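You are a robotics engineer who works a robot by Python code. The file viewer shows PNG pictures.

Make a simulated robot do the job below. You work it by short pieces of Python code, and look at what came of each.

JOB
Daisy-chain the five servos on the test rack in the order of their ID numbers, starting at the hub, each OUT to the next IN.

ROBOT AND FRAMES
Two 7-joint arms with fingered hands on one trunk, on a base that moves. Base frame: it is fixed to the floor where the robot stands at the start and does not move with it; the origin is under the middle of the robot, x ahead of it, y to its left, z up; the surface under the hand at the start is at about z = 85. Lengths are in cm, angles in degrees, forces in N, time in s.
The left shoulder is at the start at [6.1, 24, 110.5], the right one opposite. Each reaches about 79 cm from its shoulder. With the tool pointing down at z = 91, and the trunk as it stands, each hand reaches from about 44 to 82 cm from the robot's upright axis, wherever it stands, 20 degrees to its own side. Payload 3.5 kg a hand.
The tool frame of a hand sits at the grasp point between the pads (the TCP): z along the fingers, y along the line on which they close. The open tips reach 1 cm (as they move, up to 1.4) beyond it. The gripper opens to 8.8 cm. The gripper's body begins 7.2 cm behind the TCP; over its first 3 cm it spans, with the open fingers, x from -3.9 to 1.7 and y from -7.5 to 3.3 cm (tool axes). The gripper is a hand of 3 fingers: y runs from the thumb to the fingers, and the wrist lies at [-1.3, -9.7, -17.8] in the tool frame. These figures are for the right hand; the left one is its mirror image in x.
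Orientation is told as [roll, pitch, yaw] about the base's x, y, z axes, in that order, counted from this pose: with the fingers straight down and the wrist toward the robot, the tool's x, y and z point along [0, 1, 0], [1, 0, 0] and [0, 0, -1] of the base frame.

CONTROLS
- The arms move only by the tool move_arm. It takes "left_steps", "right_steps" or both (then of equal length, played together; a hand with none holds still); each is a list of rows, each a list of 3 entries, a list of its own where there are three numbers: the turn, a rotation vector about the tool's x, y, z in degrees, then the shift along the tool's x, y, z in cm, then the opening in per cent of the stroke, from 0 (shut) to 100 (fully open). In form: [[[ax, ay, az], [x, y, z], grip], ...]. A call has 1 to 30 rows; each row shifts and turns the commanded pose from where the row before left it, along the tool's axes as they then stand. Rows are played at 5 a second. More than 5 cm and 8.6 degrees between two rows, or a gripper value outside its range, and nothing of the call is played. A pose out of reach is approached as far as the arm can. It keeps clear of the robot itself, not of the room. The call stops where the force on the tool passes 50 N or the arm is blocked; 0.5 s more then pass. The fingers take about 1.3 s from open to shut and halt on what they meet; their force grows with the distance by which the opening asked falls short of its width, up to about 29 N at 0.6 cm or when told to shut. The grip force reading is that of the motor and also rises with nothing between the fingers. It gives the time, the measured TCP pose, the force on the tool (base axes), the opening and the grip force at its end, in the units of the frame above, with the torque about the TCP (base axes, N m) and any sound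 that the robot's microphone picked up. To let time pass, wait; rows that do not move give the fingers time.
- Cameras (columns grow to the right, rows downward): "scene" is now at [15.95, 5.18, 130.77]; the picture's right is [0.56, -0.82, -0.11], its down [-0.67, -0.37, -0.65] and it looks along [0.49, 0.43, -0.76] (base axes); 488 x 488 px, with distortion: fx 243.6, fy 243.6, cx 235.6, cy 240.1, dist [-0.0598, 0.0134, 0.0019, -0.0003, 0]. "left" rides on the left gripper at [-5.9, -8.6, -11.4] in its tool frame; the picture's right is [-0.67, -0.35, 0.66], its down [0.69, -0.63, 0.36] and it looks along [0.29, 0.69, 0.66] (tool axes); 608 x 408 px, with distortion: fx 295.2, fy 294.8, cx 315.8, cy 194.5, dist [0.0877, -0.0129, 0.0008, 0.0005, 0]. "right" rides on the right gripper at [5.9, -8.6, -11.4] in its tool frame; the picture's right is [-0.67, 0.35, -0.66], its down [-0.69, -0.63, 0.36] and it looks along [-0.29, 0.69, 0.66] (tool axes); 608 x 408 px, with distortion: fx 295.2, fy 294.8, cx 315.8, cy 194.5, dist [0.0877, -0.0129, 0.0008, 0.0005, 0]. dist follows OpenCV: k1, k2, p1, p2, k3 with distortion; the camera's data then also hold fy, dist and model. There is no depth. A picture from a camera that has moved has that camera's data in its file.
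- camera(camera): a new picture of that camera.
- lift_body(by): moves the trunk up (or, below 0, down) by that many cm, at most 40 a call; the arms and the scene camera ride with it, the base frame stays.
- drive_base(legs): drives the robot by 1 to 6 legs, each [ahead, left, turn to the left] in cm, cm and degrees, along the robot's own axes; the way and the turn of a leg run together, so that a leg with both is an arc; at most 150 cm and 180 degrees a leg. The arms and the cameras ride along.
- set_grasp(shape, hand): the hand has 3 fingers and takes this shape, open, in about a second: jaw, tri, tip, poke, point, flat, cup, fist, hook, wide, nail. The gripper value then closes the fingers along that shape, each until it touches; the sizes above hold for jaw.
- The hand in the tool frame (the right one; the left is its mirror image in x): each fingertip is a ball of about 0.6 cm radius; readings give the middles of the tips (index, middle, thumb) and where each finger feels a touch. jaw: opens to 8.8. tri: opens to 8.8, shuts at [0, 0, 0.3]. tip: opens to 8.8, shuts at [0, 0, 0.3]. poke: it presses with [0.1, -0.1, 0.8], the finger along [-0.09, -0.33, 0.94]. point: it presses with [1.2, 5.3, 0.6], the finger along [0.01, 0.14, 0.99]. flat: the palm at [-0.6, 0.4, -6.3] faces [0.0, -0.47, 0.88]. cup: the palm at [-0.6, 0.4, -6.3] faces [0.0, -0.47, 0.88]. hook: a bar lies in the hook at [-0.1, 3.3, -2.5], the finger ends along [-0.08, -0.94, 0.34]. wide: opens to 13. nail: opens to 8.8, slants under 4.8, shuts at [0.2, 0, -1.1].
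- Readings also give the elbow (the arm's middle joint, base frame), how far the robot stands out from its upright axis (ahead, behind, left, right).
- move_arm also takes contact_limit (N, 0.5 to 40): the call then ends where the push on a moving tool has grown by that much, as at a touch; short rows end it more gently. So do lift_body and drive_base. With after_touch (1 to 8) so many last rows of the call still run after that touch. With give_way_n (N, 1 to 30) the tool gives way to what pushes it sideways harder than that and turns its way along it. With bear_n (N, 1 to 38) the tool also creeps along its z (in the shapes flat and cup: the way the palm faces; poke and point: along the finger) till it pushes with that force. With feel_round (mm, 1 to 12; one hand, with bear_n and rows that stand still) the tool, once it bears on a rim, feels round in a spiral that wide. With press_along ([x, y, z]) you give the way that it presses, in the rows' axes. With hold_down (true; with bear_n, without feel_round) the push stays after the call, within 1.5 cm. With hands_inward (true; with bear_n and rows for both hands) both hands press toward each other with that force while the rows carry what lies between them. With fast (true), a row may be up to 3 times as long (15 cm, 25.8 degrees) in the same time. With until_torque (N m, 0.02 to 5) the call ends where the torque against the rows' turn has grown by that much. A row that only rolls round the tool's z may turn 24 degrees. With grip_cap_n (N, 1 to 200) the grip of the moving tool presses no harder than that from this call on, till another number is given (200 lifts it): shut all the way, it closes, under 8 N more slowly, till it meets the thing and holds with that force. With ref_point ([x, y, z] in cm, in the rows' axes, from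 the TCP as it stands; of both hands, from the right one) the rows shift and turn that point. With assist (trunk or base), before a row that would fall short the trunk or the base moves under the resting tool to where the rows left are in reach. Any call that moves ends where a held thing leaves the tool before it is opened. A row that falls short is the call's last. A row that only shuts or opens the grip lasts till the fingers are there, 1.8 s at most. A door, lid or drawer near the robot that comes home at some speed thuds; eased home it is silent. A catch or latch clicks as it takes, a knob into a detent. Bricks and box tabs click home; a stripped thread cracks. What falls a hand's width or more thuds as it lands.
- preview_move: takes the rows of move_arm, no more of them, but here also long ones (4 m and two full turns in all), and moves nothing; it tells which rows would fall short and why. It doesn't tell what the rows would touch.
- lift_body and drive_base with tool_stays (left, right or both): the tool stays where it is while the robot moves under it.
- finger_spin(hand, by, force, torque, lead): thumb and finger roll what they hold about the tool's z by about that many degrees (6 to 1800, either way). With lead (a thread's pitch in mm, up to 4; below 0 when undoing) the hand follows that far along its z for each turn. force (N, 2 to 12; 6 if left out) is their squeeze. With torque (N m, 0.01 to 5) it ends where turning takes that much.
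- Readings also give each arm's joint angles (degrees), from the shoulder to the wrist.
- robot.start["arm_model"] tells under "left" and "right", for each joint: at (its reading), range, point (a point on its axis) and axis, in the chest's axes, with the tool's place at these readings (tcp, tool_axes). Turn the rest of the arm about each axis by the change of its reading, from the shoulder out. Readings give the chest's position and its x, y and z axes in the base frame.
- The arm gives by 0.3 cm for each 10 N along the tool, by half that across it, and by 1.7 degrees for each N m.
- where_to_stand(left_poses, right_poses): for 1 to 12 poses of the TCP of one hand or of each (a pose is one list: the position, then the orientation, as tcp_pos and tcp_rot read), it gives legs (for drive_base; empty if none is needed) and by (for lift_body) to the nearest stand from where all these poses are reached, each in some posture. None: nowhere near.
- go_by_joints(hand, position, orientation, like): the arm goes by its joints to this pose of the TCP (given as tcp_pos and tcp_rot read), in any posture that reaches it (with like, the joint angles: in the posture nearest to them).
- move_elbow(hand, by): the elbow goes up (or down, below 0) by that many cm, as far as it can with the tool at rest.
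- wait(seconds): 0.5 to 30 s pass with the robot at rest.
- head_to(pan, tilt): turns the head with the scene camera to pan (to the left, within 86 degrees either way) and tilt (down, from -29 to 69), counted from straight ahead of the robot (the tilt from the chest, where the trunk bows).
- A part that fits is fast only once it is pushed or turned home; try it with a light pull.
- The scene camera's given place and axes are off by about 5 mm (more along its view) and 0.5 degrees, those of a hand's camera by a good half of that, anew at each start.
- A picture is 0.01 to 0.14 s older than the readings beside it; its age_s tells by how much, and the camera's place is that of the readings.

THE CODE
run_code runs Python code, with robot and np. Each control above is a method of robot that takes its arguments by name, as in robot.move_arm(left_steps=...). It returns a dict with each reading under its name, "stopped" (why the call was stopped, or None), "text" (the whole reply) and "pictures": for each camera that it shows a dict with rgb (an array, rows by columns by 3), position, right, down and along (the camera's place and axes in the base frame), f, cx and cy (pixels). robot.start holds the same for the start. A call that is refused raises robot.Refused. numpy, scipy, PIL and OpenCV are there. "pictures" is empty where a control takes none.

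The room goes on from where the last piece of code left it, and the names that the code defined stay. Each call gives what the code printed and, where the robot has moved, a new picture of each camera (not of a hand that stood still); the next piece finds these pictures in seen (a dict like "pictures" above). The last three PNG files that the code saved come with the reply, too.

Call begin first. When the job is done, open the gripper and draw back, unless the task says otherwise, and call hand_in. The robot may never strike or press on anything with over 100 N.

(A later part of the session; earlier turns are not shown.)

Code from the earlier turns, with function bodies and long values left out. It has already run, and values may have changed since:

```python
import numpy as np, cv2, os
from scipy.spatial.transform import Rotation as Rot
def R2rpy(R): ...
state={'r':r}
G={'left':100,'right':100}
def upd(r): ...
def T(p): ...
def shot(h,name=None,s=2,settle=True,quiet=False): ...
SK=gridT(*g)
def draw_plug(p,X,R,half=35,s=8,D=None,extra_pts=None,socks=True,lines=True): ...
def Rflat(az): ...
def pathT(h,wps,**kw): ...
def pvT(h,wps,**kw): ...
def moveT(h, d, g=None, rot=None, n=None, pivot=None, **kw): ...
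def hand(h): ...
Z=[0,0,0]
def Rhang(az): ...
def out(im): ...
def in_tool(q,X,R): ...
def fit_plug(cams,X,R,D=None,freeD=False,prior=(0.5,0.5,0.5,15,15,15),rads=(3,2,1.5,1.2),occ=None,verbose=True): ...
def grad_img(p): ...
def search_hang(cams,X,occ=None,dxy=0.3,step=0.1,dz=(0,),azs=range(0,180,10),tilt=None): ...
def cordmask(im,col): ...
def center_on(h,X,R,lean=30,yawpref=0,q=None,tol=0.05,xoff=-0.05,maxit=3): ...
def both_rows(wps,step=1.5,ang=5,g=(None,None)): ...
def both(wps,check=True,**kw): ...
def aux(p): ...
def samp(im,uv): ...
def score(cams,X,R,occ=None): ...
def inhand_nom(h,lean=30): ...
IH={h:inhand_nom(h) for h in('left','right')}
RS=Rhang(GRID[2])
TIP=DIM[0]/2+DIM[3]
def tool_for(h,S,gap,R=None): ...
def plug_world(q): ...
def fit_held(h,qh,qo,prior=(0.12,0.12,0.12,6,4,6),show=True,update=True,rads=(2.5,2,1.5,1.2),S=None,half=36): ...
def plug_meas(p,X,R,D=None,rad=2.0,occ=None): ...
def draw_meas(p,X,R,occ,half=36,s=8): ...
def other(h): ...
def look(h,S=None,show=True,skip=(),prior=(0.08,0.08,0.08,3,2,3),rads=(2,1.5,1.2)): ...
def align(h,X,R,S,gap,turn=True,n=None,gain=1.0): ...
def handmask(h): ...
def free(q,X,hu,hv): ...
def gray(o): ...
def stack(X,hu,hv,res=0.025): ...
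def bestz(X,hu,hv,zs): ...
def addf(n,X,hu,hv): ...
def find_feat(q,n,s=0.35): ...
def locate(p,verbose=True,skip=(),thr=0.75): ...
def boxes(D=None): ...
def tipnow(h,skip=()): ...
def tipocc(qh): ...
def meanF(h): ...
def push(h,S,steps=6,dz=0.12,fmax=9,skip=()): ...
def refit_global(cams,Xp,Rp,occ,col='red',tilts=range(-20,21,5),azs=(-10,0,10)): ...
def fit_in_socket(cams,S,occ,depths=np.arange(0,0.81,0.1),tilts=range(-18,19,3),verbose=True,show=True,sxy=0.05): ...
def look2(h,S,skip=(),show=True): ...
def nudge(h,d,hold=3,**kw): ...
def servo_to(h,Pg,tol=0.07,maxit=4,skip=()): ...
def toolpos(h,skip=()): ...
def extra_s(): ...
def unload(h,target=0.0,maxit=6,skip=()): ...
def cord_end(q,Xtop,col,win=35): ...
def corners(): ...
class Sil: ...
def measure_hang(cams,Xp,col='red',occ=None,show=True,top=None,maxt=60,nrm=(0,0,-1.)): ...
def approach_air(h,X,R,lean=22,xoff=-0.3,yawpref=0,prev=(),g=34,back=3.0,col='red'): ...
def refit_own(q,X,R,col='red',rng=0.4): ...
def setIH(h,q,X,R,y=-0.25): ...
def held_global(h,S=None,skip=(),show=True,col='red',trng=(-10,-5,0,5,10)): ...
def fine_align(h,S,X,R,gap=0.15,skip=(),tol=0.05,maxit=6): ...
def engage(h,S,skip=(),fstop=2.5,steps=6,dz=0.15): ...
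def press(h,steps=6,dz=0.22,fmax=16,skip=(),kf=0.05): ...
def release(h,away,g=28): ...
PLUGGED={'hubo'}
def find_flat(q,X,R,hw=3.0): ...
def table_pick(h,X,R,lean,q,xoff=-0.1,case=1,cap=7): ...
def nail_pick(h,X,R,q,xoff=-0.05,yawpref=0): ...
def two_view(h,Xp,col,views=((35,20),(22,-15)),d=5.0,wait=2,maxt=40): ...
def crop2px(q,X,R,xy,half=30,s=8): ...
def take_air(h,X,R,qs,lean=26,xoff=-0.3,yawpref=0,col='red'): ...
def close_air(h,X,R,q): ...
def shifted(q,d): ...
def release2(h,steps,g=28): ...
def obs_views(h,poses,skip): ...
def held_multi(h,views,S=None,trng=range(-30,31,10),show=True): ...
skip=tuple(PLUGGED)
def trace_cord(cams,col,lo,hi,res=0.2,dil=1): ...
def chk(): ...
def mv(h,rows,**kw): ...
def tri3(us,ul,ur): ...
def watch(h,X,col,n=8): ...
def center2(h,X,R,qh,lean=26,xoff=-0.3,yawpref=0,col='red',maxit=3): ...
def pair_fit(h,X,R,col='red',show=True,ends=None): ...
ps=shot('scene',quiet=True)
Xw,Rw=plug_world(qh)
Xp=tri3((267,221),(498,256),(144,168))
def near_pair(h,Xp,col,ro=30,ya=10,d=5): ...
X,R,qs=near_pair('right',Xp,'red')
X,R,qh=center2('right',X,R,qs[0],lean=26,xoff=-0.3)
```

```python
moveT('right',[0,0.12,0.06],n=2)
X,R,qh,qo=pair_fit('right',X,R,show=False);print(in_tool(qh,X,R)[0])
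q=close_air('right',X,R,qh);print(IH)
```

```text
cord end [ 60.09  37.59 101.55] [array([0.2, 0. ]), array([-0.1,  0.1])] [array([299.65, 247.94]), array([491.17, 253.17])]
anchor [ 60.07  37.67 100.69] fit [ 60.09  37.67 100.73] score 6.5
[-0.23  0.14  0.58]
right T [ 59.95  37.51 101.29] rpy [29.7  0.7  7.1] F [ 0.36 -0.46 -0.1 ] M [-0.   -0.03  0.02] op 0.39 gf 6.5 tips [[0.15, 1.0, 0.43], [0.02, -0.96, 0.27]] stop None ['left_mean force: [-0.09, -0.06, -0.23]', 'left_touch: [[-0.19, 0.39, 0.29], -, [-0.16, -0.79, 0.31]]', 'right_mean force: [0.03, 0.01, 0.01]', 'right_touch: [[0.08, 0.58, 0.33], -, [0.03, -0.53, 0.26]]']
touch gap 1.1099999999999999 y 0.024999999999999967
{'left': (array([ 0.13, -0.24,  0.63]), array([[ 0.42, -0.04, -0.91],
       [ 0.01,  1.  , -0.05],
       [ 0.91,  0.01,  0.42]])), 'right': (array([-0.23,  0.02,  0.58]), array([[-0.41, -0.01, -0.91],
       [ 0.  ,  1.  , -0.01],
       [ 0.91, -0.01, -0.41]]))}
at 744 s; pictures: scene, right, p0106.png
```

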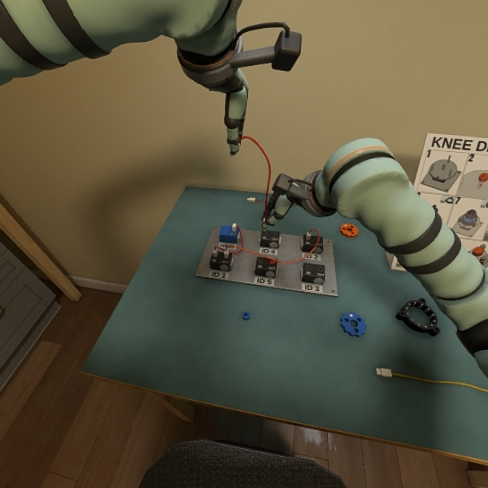

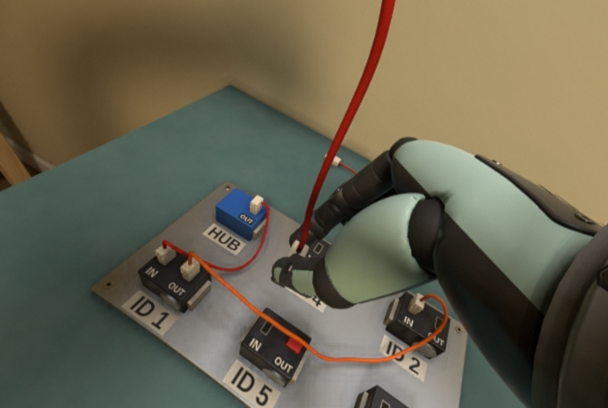

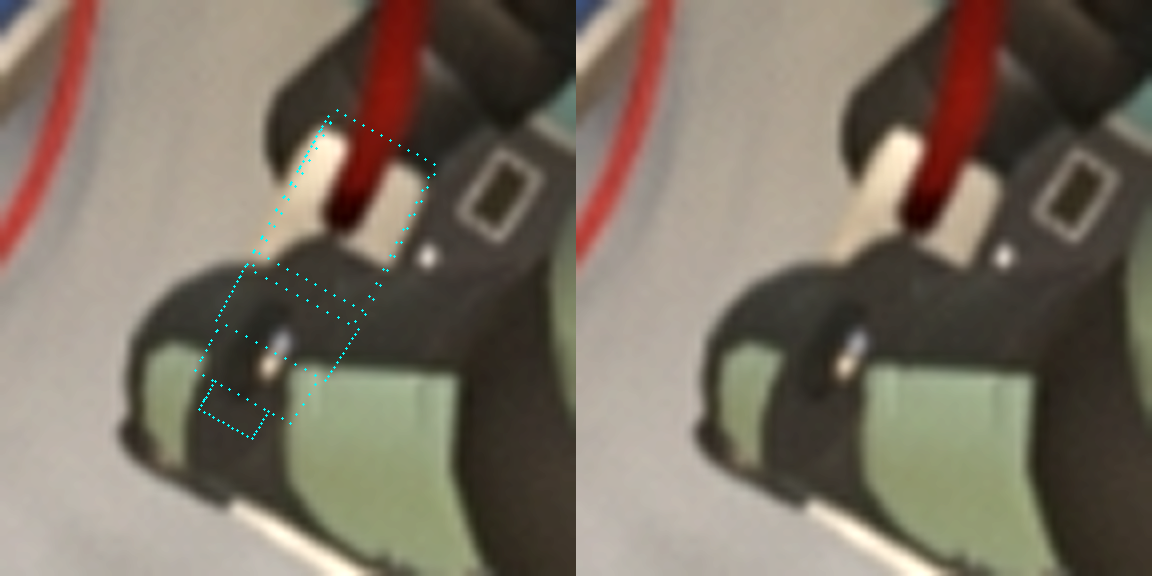

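```python
IH['right'][0][1]=-0.05
S=SK['s2o'].copy();Pr,Qr=tool_for('right',S,1.0);print(Pr,R2rpy(Qr))
WS=[(((62,40,110),(-10,0,-3)),((63,30,100),(27,0,3))),
    (((65,34,101),(-25,0,-8)),(Pr+[-0.5,-2,5],Qr)),
    ((S+[-2,8,5.5],(-30,0,-12)),(Pr+[0.3,-2.5,1],Qr))]
r=both(WS,step=1.2,ang=4)
```

```text
[69.19 24.69 91.85] [24.08  0.11 -0.27]
left [67.15 32.8  94.11] [-29.6   0.2 -12.2] op 0.64 gf 6.4 elbow [ 44.17  69.03 108.09] [[-0.02, 0.37, 0.33], None, [-0.08, -0.8, 0.34]]
right [69.52 22.06 92.93] [24.2 -0.1 -0.1] op 0.38 gf 7.0 elbow [38.88 -2.73 97.14] [[-0.01, 0.63, 0.4], None, [0.01, -0.61, 0.2]]
at 749 s; pictures: scene, right, left
```

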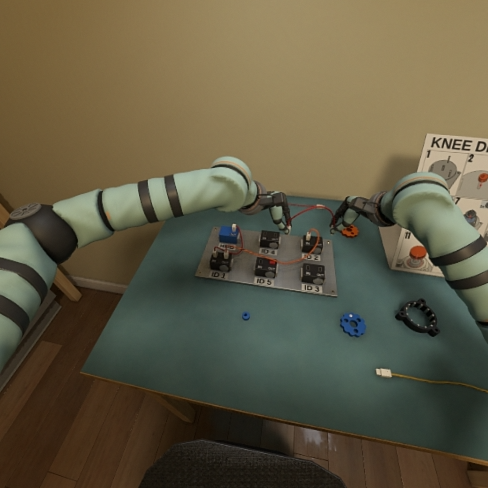

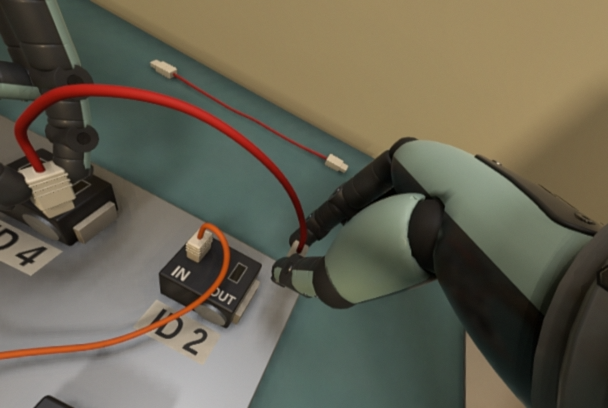

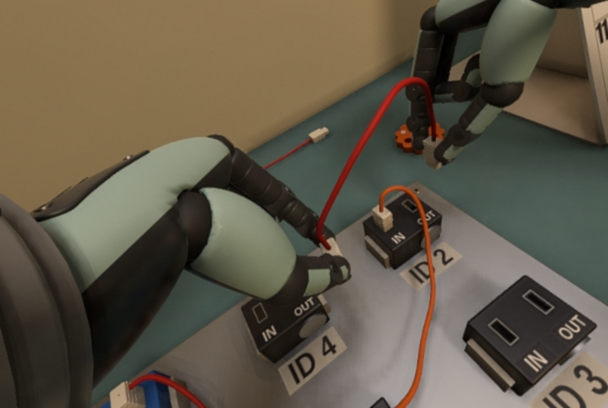

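```python
views=obs_views('right',[(None,None)],skip)
X,R,qh=held_multi('right',views,S,trng=range(-10,11,5))
vl=[(views[0][1],views[0][0])]
XL,RL,_=held_multi('left',vl,None,trng=range(-15,16,5))
gp=trace_cord(list(views[0]),'orange',(62,22,86),(72,30,94),res=0.12,dil=0)
for u in np.arange(63,70.1,0.5):
    s_=gp[abs(gp[:,0]-u)<0.1]
    if len(s_): print(u,s_.min(0)[1:],s_.max(0)[1:],len(s_))
```

```text
nobs 10 4 hand [69.6  22.21 92.87]
4.83 [-0.27  0.01  0.65] lean 28.6 nose y -4.8 wide [-0.05  1.    0.07]
4.78 [-0.26 -0.    0.65] lean 28.6 nose y -4.5 wide [-0.05  1.    0.06]
4.78 [-0.26 -0.    0.65] lean 28.4 nose y -4.5 wide [-0.05  1.    0.07]
4.38 [-0.27 -0.05  0.65] lean 28.7 nose y -1.8 wide [-0.04  1.    0.01]
tip - socket [ 0.36 -2.59  1.95] turn needed [ 4.33 -4.7  -0.22]
6.61 [ 0.05 -0.35  0.61] lean 21.5 nose y -0.1 wide [-0.07  1.    0.03]
6.47 [ 0.12 -0.3   0.71] lean 25.6 nose y -1.1 wide [-0.07  1.    0.05]
6.46 [ 0.02 -0.35  0.6 ] lean 21.4 nose y 1.0 wide [-0.1   0.99  0.02]
6.43 [ 0.05 -0.29  0.61] lean 21.5 nose y -3.3 wide [-0.05  1.    0.08]
63.0 [29.08 86.36] [29.92 88.28] 78
63.5 [28.36 86.48] [29.08 88.16] 56
64.0 [27.88 86.96] [28.24 88.04] 34
64.5 [27.4  87.08] [27.64 88.04] 27
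65.0 [26.92 86.96] [27.28 88.16] 17
65.5 [26.44 87.08] [26.92 88.28] 39
66.0 [26.08 87.32] [26.44 88.64] 40
66.5 [25.6 87.8] [26.08 89.12] 55
67.0 [25.24 87.92] [25.72 89.84] 73
67.5 [25.   88.52] [25.36 90.68] 65
68.0 [25.   89.36] [26.68 93.2 ] 37
68.5 [25.12 90.32] [26.92 92.84] 83
69.0 [25.48 90.44] [27.4  92.36] 108
69.5 [22.24 90.8 ] [27.28 93.92] 69
70.0 [22.36 89.36] [26.92 93.92] 50
at 750 s; pictures: scene, p0107.png, p0108.png
```

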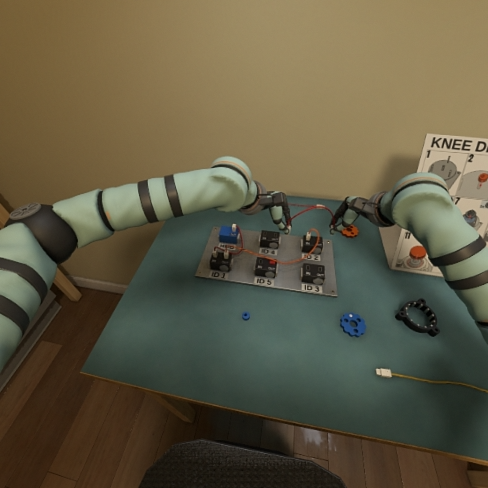

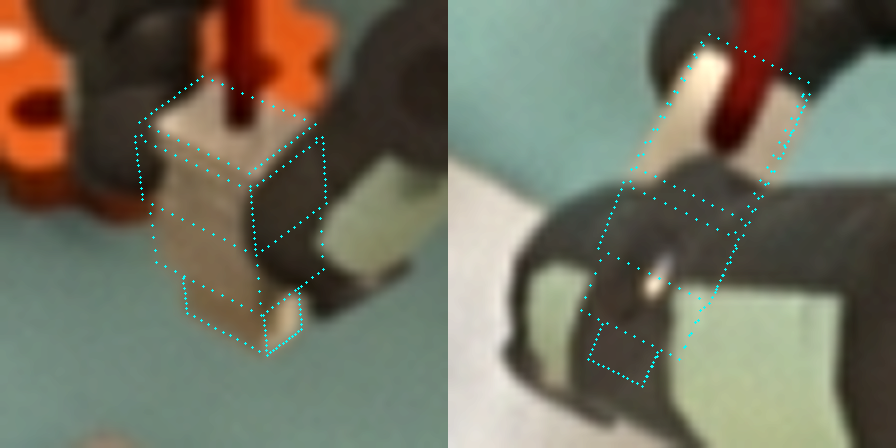

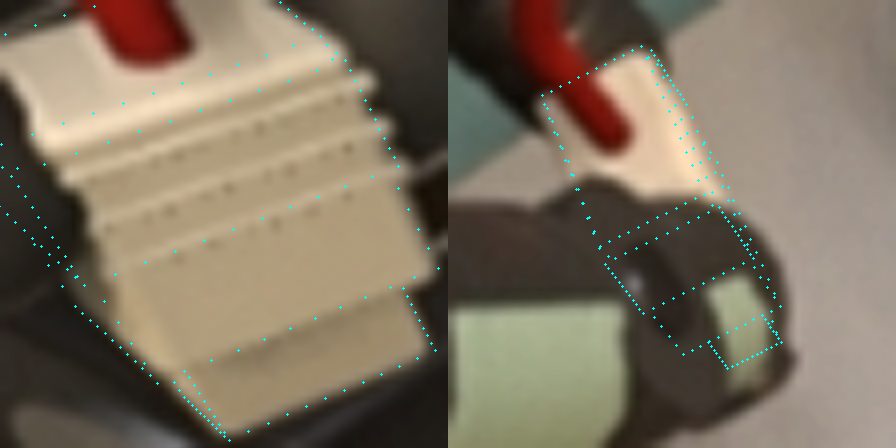

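```python
align('right',X,R,S+[0,-1.8,0],0.5,gain=0.7)
X,R,qh,qo=look('right',S,skip=skip,prior=(0.05,0.05,0.05,3,3,3),show=False)
moveT('right',S+[0,0,0.4]-(X+R[:,0]*TIP),n=5)
X,R,qh,qo=look('right',S,skip=skip,prior=(0.05,0.05,0.05,3,3,3));hand('right')
```

```text
sockets seen 9 3
plug [69.1  22.94 90.77] nose [-0.01 -0.02 -1.  ] wide [ 1.    0.01 -0.01] n [45, 10] medres 0.14 sd [0.02 0.01 0.02 0.53 0.75 1.41] 
in hand [-0.27 -0.01  0.66] lean 28.3 nose y -3.9
tip - socket [-0.05 -1.81  0.54] turn needed [ 1.2  -0.76 -1.45]
sockets seen 10 4
plug [69.26 24.66 90.68] nose [-0.03 -0.03 -1.  ] wide [ 1.    0.03 -0.03] n [13, 10] medres 0.13 sd [0.04 0.03 0.03 2.19 1.9  2.15] 
in hand [-0.28 -0.03  0.66] lean 28.6 nose y -4.8
tip - socket [ 0.08 -0.1   0.46] turn needed [ 1.43 -1.71 -2.55]
right T [69.23 24.61 91.42] rpy [27.1 -3.1 -0.3] F [ 0.74 -0.29 -0.6 ] M [0.03 0.01 0.02] op 0.38 gf 7.1 tips [[0.0, 0.94, 0.4], [0.02, -0.96, 0.27]] stop None ['left_mean force: [-0.43, 0.16, -0.23]', 'left_touch: [[-0.07, 0.39, 0.25], -, [-0.04, -0.77, 0.29]]', 'right_mean force: [-0.14, -0.32, 0.03]', 'right_touch: [[0.03, 0.55, 0.42], -, [-0.01, -0.56, 0.34]]']
at 753 s; pictures: scene, right, p0109.png
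```

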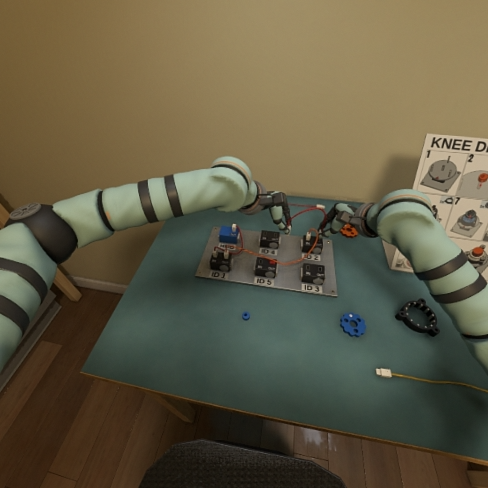

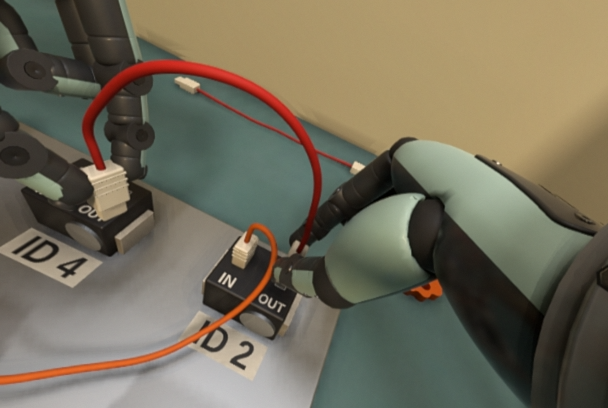

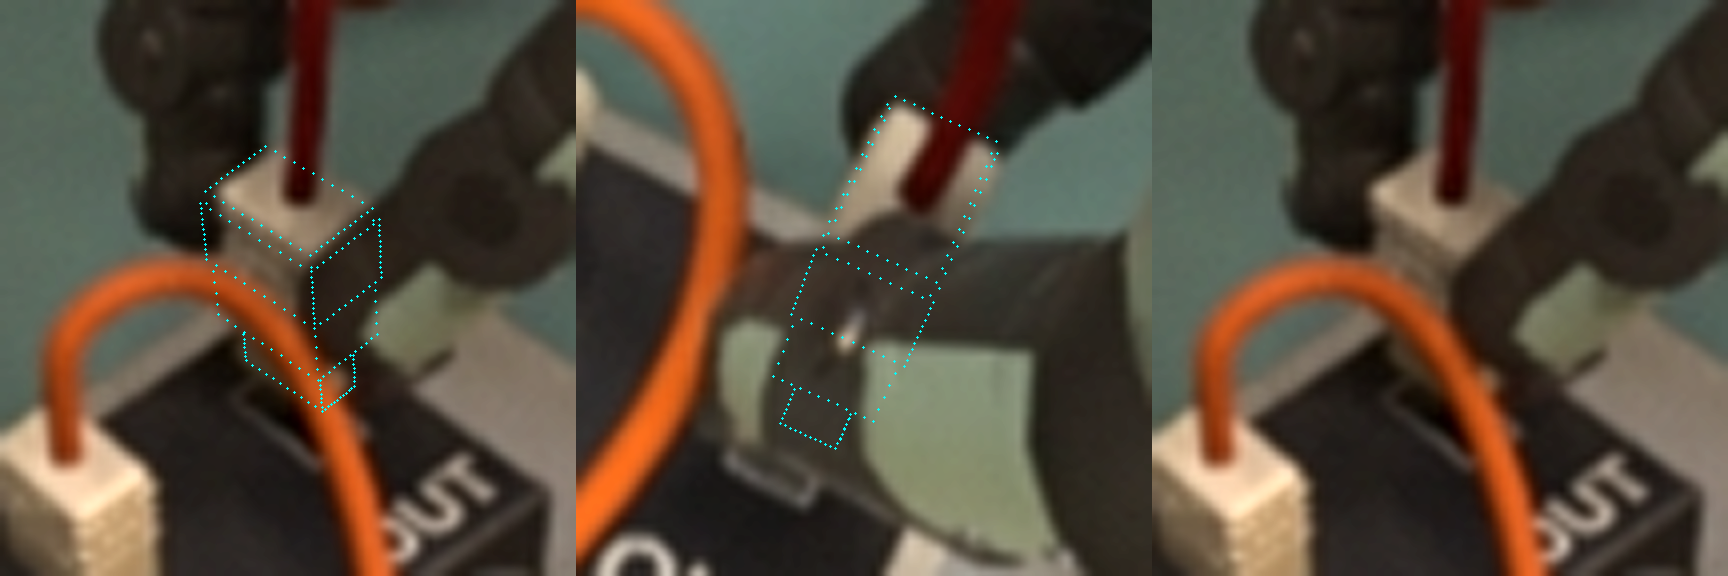

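```python
x_,Ri_=IH['right'];x_[:]=[-0.27,-0.015,0.66];IH['right']=(x_,Rot.from_rotvec([np.radians(-0.6),0,0]).as_matrix()@Ri_);print(np.degrees(np.arcsin(IH['right'][1][1,0])))
t,q=tipnow('right',skip);print(t-S)
nudge('right',[S[0]-t[0],S[1]-t[1],-0.1])
engage('right',S,skip,steps=8)
qh,qo=locate(shot('right',quiet=True),False,skip=skip),locate(shot('left',quiet=True),False,skip=skip)
X,R=fit_held('right',qh,qo,S=S,update=False,prior=(0.06,0.06,0.08,3,3,3),rads=(2,1.5,1.2))
```

```text
-4.258497149452012
[ 0.11 -0.09  0.46]
nudge [-0.11  0.09 -0.1 ] F [-0.43 -0.02 -0.06] gf 7.0 op 0.38 touch [[0.0, 0.67, 0.43], None, [0.06, -0.65, 0.33]] []
nudge [ 0.   -0.08 -0.15] F [0.04 0.2  0.29] gf 7.3 op 0.38 touch [[-0.02, 0.64, 0.39], None, [0.02, -0.61, 0.27]] []
nudge [-0.   -0.05 -0.15] F [ 0.27 -0.24  0.26] gf 7.6 op 0.38 touch [[0.04, 0.65, 0.38], None, [-0.01, -0.63, 0.33]] []
nudge [-0.   -0.   -0.15] F [ 0.35 -0.04  0.84] gf 6.9 op 0.38 touch [[-0.06, 0.67, 0.43], None, [0.02, -0.59, 0.32]] []
nudge [-0.03  0.   -0.15] F [ 0.37 -0.17  2.26] gf 7.3 op 0.38 touch [[-0.01, 0.6, 0.38], None, [0.02, -0.63, 0.3]] []
nudge [ 0.    0.   -0.15] F [0.78 0.23 4.13] gf 7.4 op 0.38 touch [[0.09, 0.54, 0.4], None, [0.14, -0.56, 0.2]] []
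rigid tip [-0.03 -0.   -0.3 ] [0.45 0.36 4.34]
plug [69.15 24.78 89.93] nose [-0.01 -0.01 -1.  ] wide [ 1.    0.03 -0.01] n [3, 9] medres 0.13 sd [0.05 0.03 0.07 2.55 2.36 2.71] 
in hand [-0.25  0.01  0.67] lean 28.0 nose y -3.6
tip - socket [ 0.01  0.04 -0.3 ] turn needed [ 0.77 -0.4  -2.39]
at 764 s; pictures: scene, right, p0110.png
```

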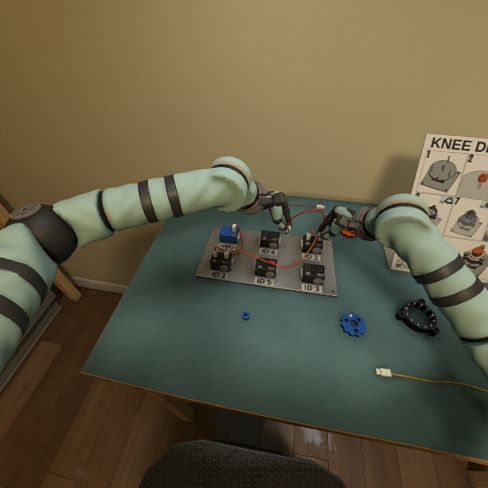

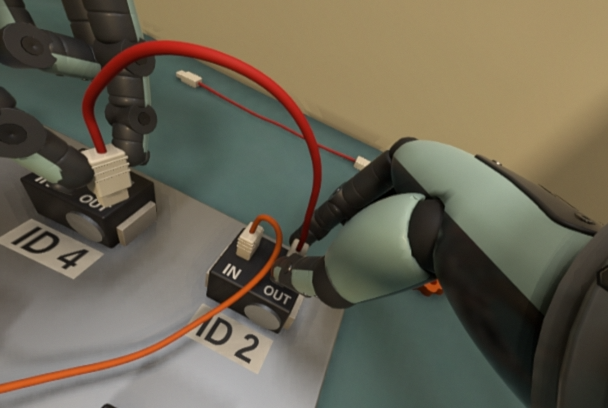

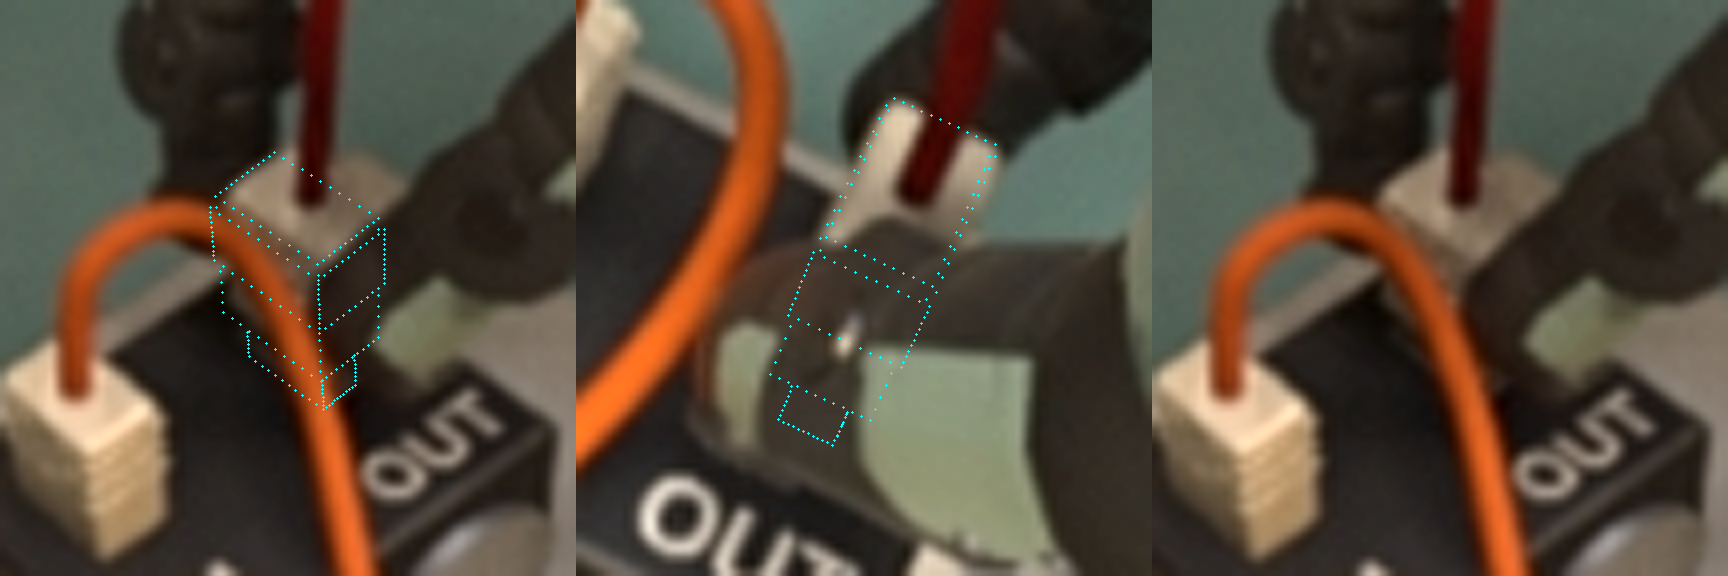

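```python
def firm_press(h,fmax=13,steps=7):
    r=mv(h,[[Z,Z,0]]*3,grip_cap_n=12);print(meanF(h),r[h+'_gripper_force'],r.get(h+'_touch'))
    r=mv(h,[[Z,Z,0]]*3,grip_cap_n=16);print(meanF(h),r[h+'_gripper_force'],r.get(h+'_touch'))
    sn=press(h,skip=skip,fmax=fmax,steps=steps);print('snapped',sn);return sn
sn=firm_press('right')
qh,qo=locate(shot('right',quiet=True),False,skip=skip),locate(shot('left',quiet=True),False,skip=skip)
Xs=S+[0,0,0.82];out(np.hstack([draw_plug(q,Xs,RS,half=36) for q in(qo,qh)]+[draw_plug(qo,Xs,RS,half=36,lines=False)]))
```

```text
[0.43 0.49 4.28] 12.6 [[0.05, 0.68, 0.38], None, [0.07, -0.47, 0.24]]
[0.61 0.19 3.23] 15.6 [[0.08, 0.66, 0.4], None, [0.08, -0.59, 0.32]]
nudge [ 0.   -0.   -0.22] F [ 0.14 -0.01  5.17] gf 15.8 op 0.4 touch [[0.09, 0.58, 0.38], None, [0.09, -0.6, 0.26]] []
   moved [ 0.04  0.09 -0.06] F [-0.26 -0.18  5.29] []
nudge [-0.   -0.   -0.22] F [-0.02  0.76  6.85] gf 16.1 op 0.4 touch [[0.02, 0.63, 0.36], None, [0.12, -0.6, 0.33]] []
   moved [ 0.02  0.03 -0.15] F [0.08 0.58 6.84] []
nudge [ 0.    0.03 -0.22] F [0.84 0.63 9.59] gf 16.3 op 0.42 touch [[0.1, 0.62, 0.37], None, [0.15, -0.61, 0.28]] []
   moved [-0.02  0.04 -0.32] F [0.84 0.54 9.69] []
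nudge [ 0.04  0.03 -0.22] F [ 0.12 -0.03  8.96] gf 15.3 op 0.42 touch [[0.13, 0.53, 0.34], None, [0.1, -0.69, 0.35]] ['heard: snap']
   moved [ 0.01  0.09 -0.61] F [ 0.7  -0.3   8.22] []
nudge [ 0.04 -0.   -0.22] F [-0.24 -0.97  9.8 ] gf 16.0 op 0.43 touch [[0.08, 0.52, 0.47], None, [0.07, -0.56, 0.27]] []
   moved [ 0.08  0.1  -0.72] F [-0.26 -0.77 10.1 ] []
snapped True
at 775 s; pictures: scene, right, p0111.png
```

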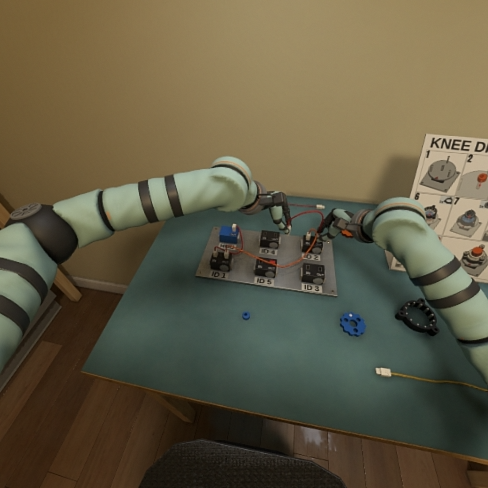

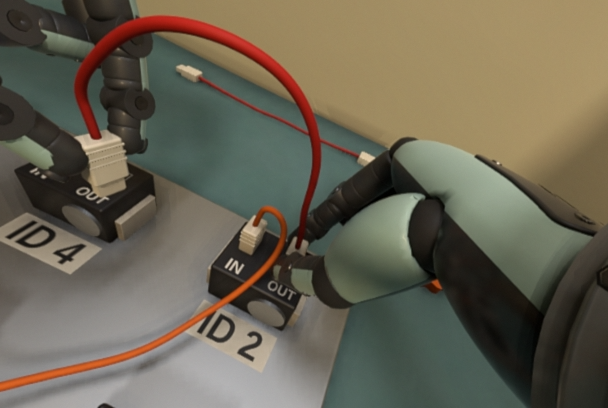

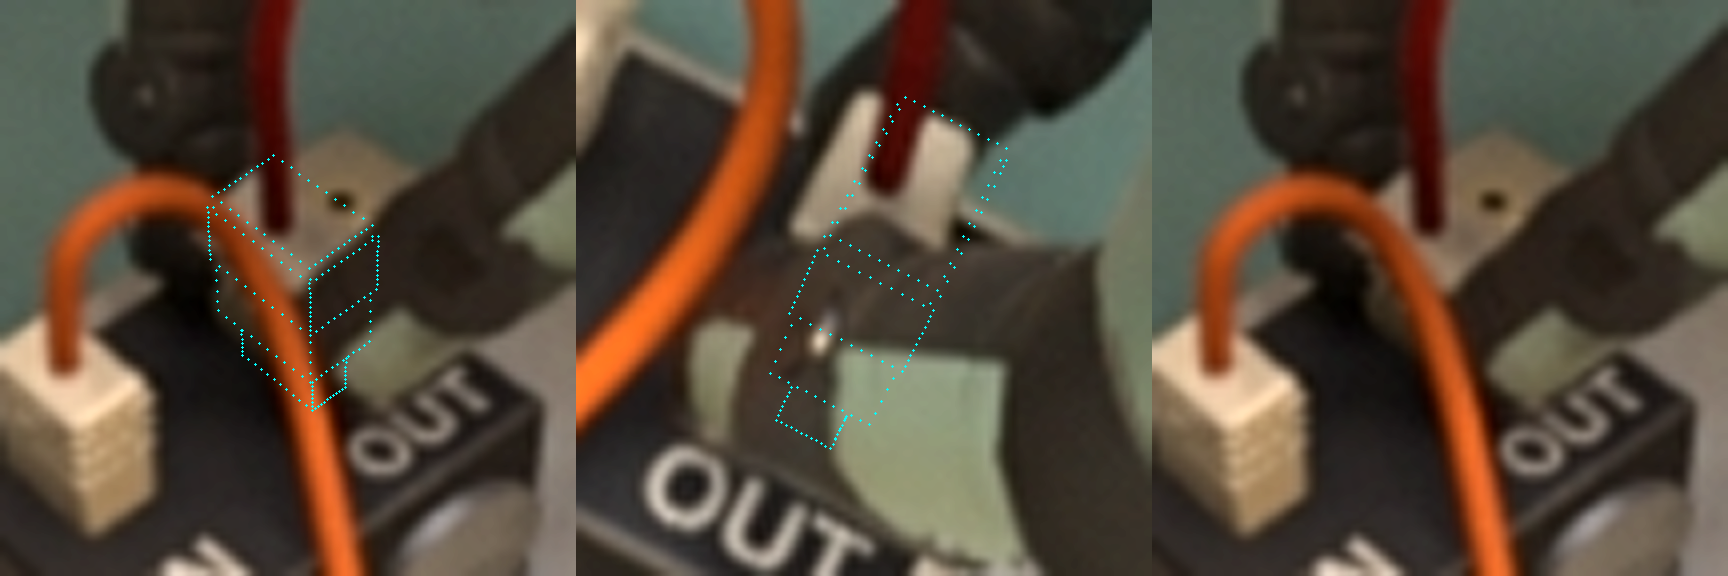

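```python
nudge('right',[-0.03,-0.18,-0.15]);print(meanF('right'),extra_s())
release2('right',[[0,-2.0,1.0],[0,-2,2.5]])
PLUGGED.add('s2o');skip=tuple(PLUGGED)
qh,qo=locate(shot('right',quiet=True),False,skip=skip),locate(shot('left',quiet=True),False,skip=skip)
X,R,x=fit_in_socket([qo,qh],S,tipocc(qh),tilts=range(-6,7,3))
```

```text
nudge [-0.03 -0.18 -0.15] F [ 2.76 -0.08 11.63] gf 16.5 op 0.43 touch [[0.15, 0.75, 0.38], None, [0.1, -0.46, 0.33]] []
[ 2.76 -0.08 11.63] []
nudge [ 0.08 -0.    0.49] F [1.36 0.82 5.14] gf 16.0 op 0.43 touch [[0.17, 0.67, 0.33], None, [0.26, -0.56, 0.35]] []
[]
[0.5, -0.5, -0.4] [] None
[0.2, 0.3, 0.0] [] None
right T [69.02 20.46 93.41] rpy [27.1 -3.3 -0.2] F [0.3  0.21 0.  ] M [0.03 0.01 0.  ] op 2.33 gf 0.1 tips [[-0.07, 1.9, 0.33], [0.03, -1.86, 0.33]] stop None ['left_touch: [[-0.07, 0.47, 0.26], -, [0.02, -0.83, 0.32]]']
in socket: off [-0.01 -0.02] depth 0.66 tilt u,v,yaw [-1.27 -1.54  1.25] top [-0.05  0.02  1.66] score 14.6
at 784 s; pictures: scene, right, p0112.png
```

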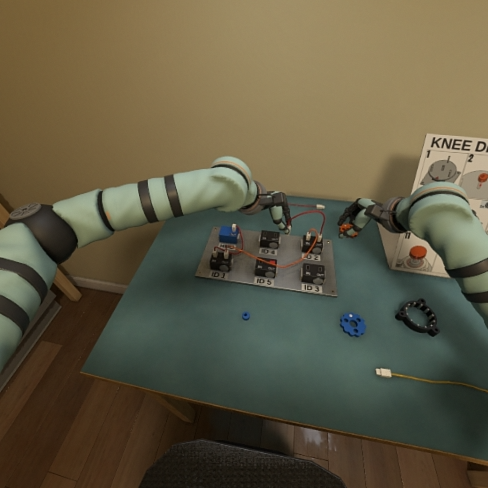

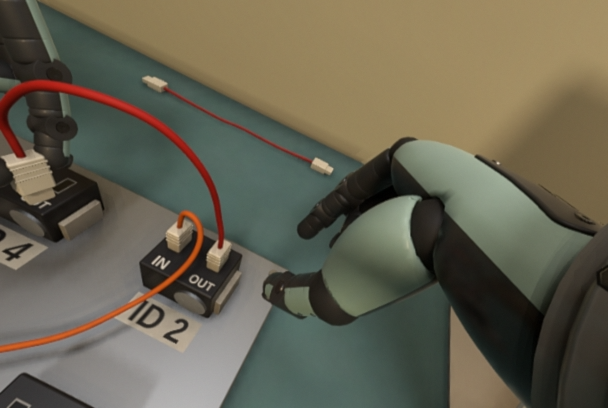

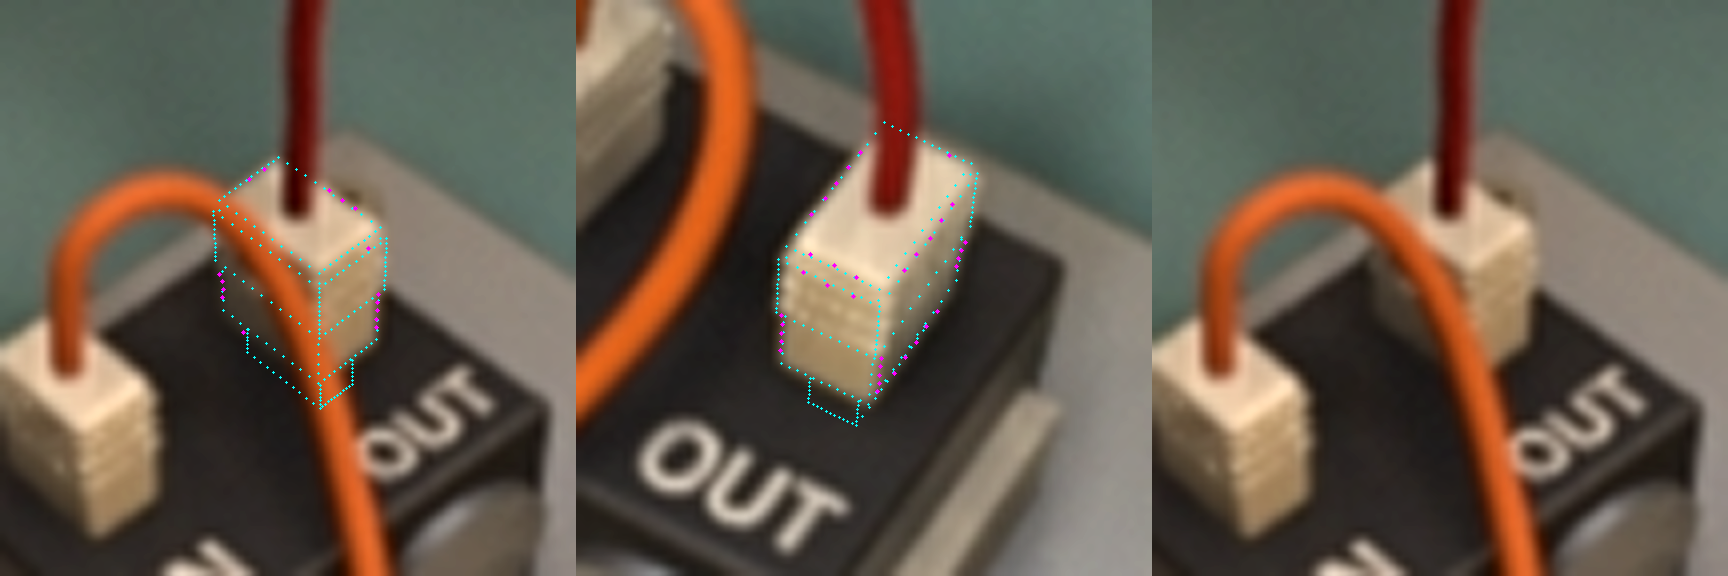

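```python
S=SK['s3i'].copy()
w=[((66,17,96),(28,0,5)),(S+[-2,-9,4.5],(30,0,8))];print(pvT('right',w));pathT('right',w,step=2,ang=5,quiet=True);hand('right');print('elbow',T(state['r']['right_elbow']))
Pl,Ql=tool_for('left',S,1.5);print(Pl,R2rpy(Ql))
w=[((63,30.5,95),(-26,0,-5)),(Pl+[0,0,1.5],Ql),(Pl,Ql)];print(pvT('left',w))
r=pathT('left',w,step=0.9,ang=3,quiet=True);hand('left');print([l for l in r['text'].split('\n') if 'heard' in l])
views=obs_views('left',[(None,None)],skip);X,R,qh=held_multi('left',views,S,trng=range(-15,16,5))
```

```text
['every row is in reach']
right T [58.26 18.41 92.92] rpy [30.1  0.2  7.7] F [-0.15  0.7   0.3 ] M [0.01 0.03 0.01] op 2.33 gf 0.0 tips [[-0.07, 1.9, 0.33], [0.03, -1.86, 0.33]] stop None ['left_touch: [[-0.11, 0.44, 0.27], -, [-0.06, -0.83, 0.22]]']
elbow [ 30.5  -10.42  95.49]
[60.52 27.66 92.32] [-21.5   -0.06   3.13]
['every row is in reach']
left T [60.5  27.73 92.22] rpy [-21.9  -0.4   2.7] F [-0.76 -0.56 -1.  ] M [-0.01 -0.02  0.04] op 0.64 gf 7.1 tips [[-0.07, 0.76, 0.44], [-0.03, -1.21, 0.14]] stop None ['left_touch: [[-0.14, 0.43, 0.28], -, [-0.01, -0.83, 0.33]]']
[]
nobs 14 7 hand [60.46 27.8  92.2 ]
6.16 [ 0.08 -0.31  0.69] lean 24.1 nose y -1.3 wide [-0.03  1.    0.04]
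6.15 [ 0.08 -0.31  0.69] lean 24.1 nose y -1.4 wide [-0.02  1.    0.04]
6.14 [ 0.08 -0.3   0.7 ] lean 24.2 nose y -1.4 wide [-0.03  1.    0.04]
6.13 [ 0.08 -0.31  0.69] lean 24.1 nose y -1.6 wide [-0.02  1.    0.04]
tip - socket [-0.04  0.19  1.3 ] turn needed [-2.19 -0.96 -1.5 ]
at 790 s; pictures: scene, right, left, p0113.png
```

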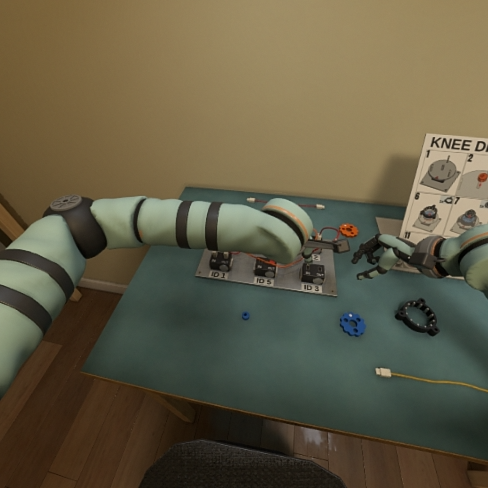

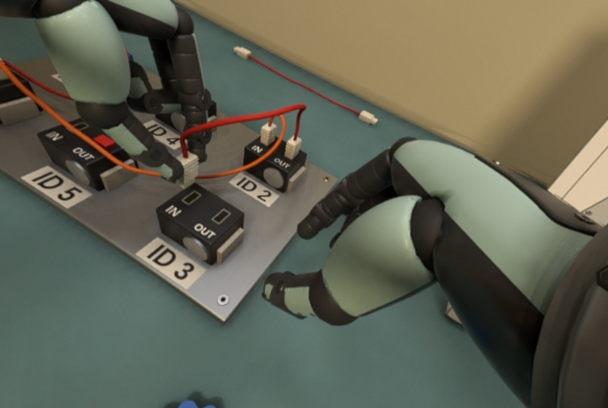

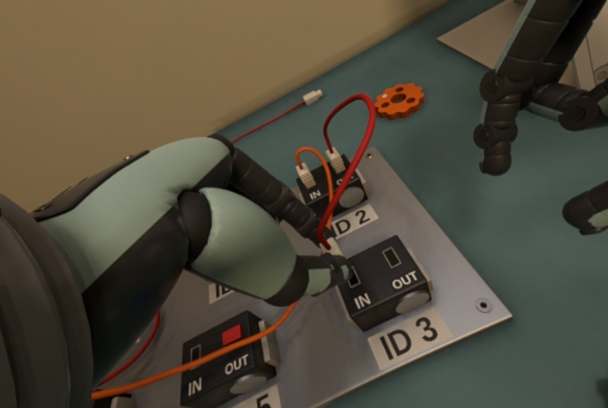

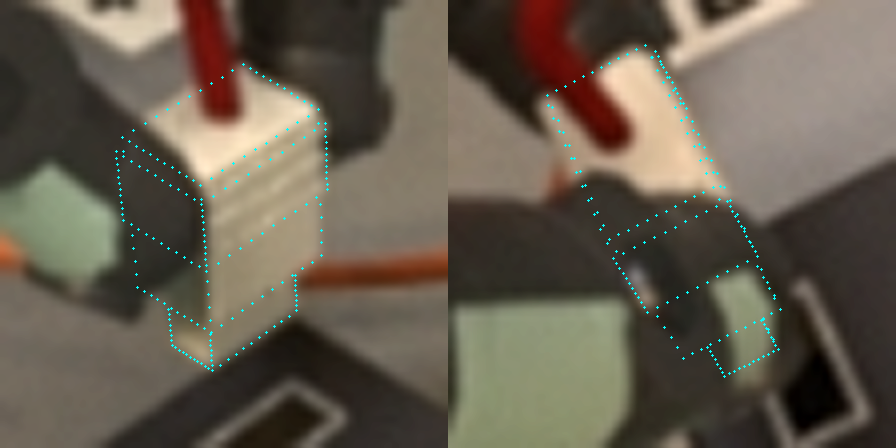

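```python
def align_engage(h,S,X,R):
    align(h,X,R,S,0.4,gain=0.8)
    X,R,qh,qo=look(h,S,skip=skip,prior=(0.04,0.04,0.04,2,2,2),show=False)
    t=X+R[:,0]*TIP-S
    if np.linalg.norm(t[:2])>0.06:
        nudge(h,[-t[0],-t[1],min(0,0.3-t[2])]);X,R,qh,qo=look(h,S,skip=skip,prior=(0.04,0.04,0.04,2,2,2),show=False)
    engage(h,S,skip,steps=8)
    qh,qo=locate(shot(h,quiet=True),False,skip=skip),locate(shot(other(h),quiet=True),False,skip=skip)
    return fit_held(h,qh,qo,S=S,update=False,prior=(0.06,0.06,0.08,3,3,3),rads=(2,1.5,1.2))
X,R=align_engage('left',S,X,R)
```

```text
sockets seen 13 7
plug [60.03 27.47 90.61] nose [ 0.    0.01 -1.  ] wide [ 1.   -0.02  0.  ] n [48, 12] medres 0.18 sd [0.02 0.01 0.02 0.42 0.76 0.95] 
in hand [ 0.07 -0.32  0.7 ] lean 23.7 nose y -1.0
tip - socket [-0.15  0.01  0.39] turn needed [-0.3   0.07  0.04]
nudge [ 0.15 -0.01 -0.09] F [ 0.01  0.04 -0.08] gf 6.8 op 0.64 touch [[0.03, 0.38, 0.33], None, [-0.03, -0.8, 0.27]] []
sockets seen 13 8
plug [60.21 27.51 90.67] nose [-0.    0.01 -1.  ] wide [ 1.   -0.04 -0.01] n [46, 14] medres 0.16 sd [0.02 0.01 0.02 0.43 0.67 0.98] 
in hand [ 0.08 -0.31  0.67] lean 24.1 nose y -1.3
tip - socket [0.02 0.07 0.45] turn needed [-0.67 -0.28  1.53]
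nudge [-0.   -0.05 -0.15] F [ 0.09  0.12 -0.04] gf 6.8 op 0.64 touch [[-0.09, 0.39, 0.37], None, [0.04, -0.82, 0.27]] []
nudge [-0.   -0.03 -0.15] F [-0.3  -0.1  -0.12] gf 6.6 op 0.64 touch [[-0.07, 0.33, 0.34], None, [0.07, -0.89, 0.33]] []
nudge [-0.    0.04 -0.15] F [0.32 0.21 0.64] gf 6.9 op 0.64 touch [[-0.15, 0.45, 0.36], None, [0.03, -0.77, 0.34]] []
nudge [-0.    0.05 -0.15] F [0.5  0.02 2.61] gf 6.9 op 0.65 touch [[-0.1, 0.44, 0.38], None, [-0.03, -0.81, 0.27]] []
rigid tip [ 0.    0.05 -0.1 ] [ 0.36 -0.16  2.63]
plug [60.23 27.49 90.16] nose [-0.02  0.   -1.  ] wide [ 1.   -0.01 -0.02] n [42, 10] medres 0.22 sd [0.02 0.02 0.03 0.8  1.01 1.09] 
in hand [ 0.06 -0.27  0.65] lean 23.5 nose y -2.3
tip - socket [ 0.02  0.02 -0.07] turn needed [-0.08 -1.27 -0.53]
at 801 s; pictures: scene, left, p0114.png
```

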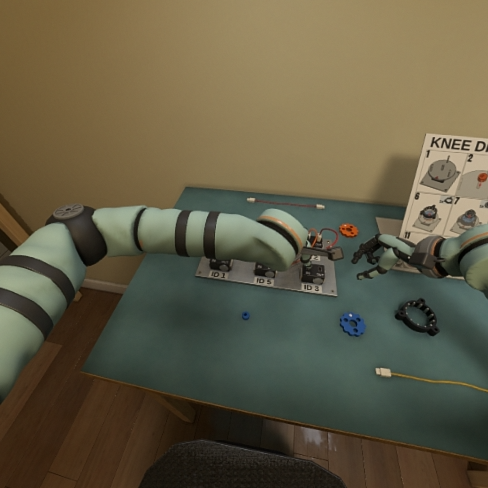

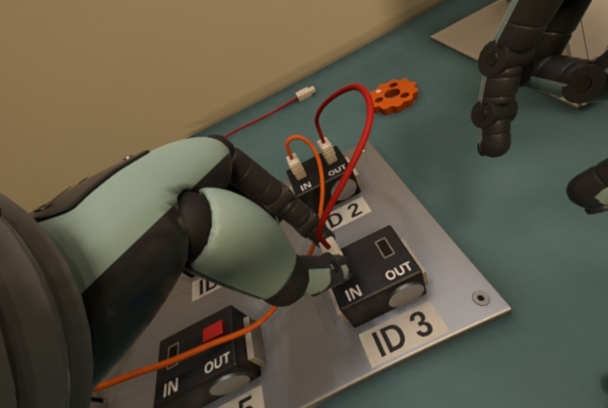

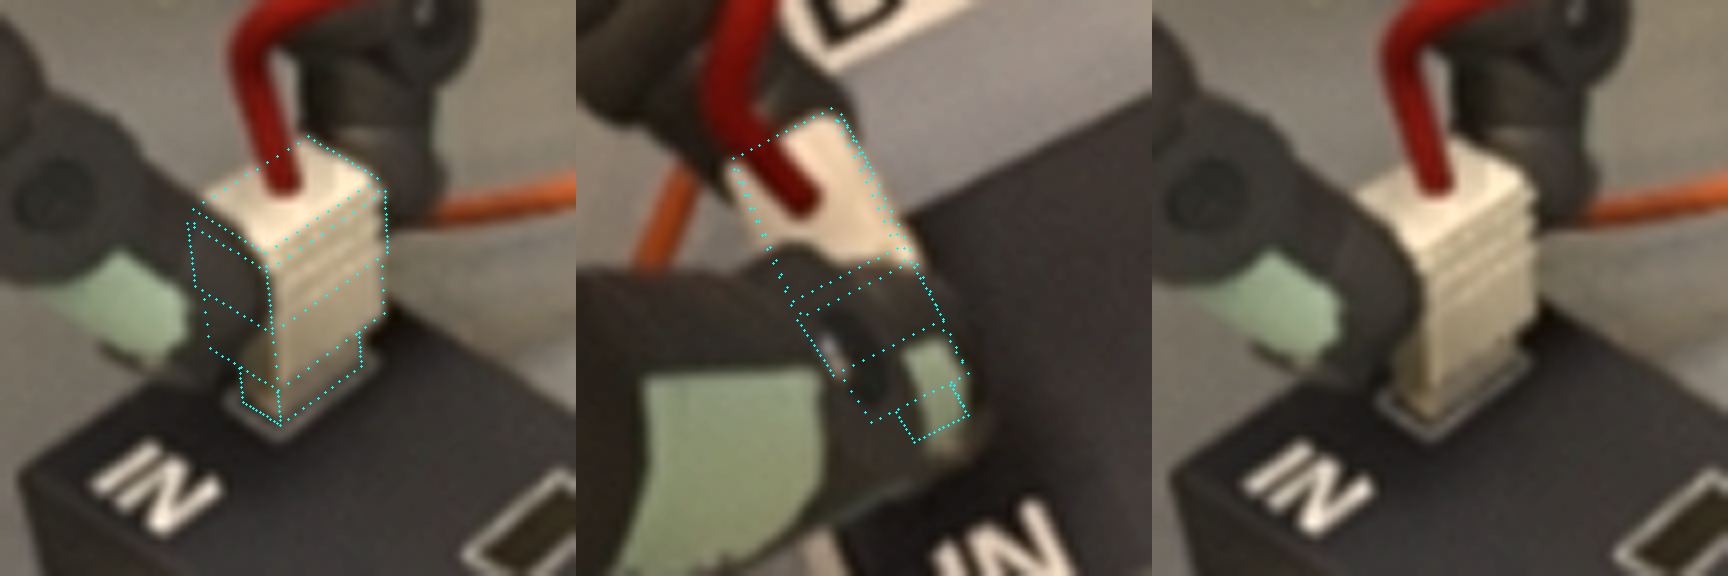

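```python
nudge('left',[0,0,-0.12])
sn=firm_press('left')
qh,qo=locate(shot('left',quiet=True),False,skip=skip),locate(shot('right',quiet=True),False,skip=skip)
X,R,x=fit_in_socket([qo,qh],S,tipocc(qh),tilts=range(-6,7,3))
```

```text
nudge [ 0.    0.   -0.12] F [ 0.23 -0.18  3.21] gf 7.1 op 0.65 touch [[-0.06, 0.39, 0.46], None, [-0.07, -0.79, 0.15]] []
[0.04 0.06 2.96] 11.8 [[-0.33, 0.49, 0.4], None, [-0.1, -0.72, 0.22]]
[-0.2   0.48  2.66] 15.4 [[-0.12, 0.44, 0.36], None, [-0.09, -0.71, 0.24]]
nudge [ 0.05  0.03 -0.22] F [0.6  0.14 5.62] gf 16.1 op 0.5 touch [[-0.07, 0.37, 0.26], None, [-0.12, -0.77, 0.17]] []
   moved [ 0.02  0.04 -0.09] F [0.63 0.23 5.68] []
nudge [ 0.03  0.   -0.22] F [0.47 0.11 7.67] gf 15.6 op 0.58 touch [[-0.17, 0.49, 0.34], None, [-0.08, -0.73, 0.15]] []
   moved [ 0.04  0.   -0.29] F [0.04 0.2  7.7 ] []
nudge [ 0.    0.   -0.22] F [-1.55  0.49 10.11] gf 16.1 op 0.53 touch [[-0.1, 0.47, 0.36], None, [-0.11, -0.71, 0.16]] []
   moved [ 0.07 -0.04 -0.36] F [-1.61  0.51 10.04] []
nudge [-0.08  0.03 -0.22] F [-0.28  0.13  7.46] gf 16.5 op 0.52 touch [[-0.1, 0.46, 0.41], None, [-0.12, -0.72, 0.24]] ['heard: snap']
   moved [ 0.01 -0.06 -0.61] F [-0.27  0.54  7.29] []
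nudge [-0.    0.03 -0.22] F [-1.53  0.29 11.4 ] gf 16.6 op 0.53 touch [[-0.05, 0.55, 0.43], None, [-0.14, -0.68, 0.18]] []
   moved [-0.02 -0.05 -0.73] F [-1.53  0.23 11.74] []
snapped True
in socket: off [-0.02 -0.06] depth 0.65 tilt u,v,yaw [-4.21  3.72  0.48] top [0.09 0.06 1.67] score 14.2
at 813 s; pictures: scene, left, p0115.png
```

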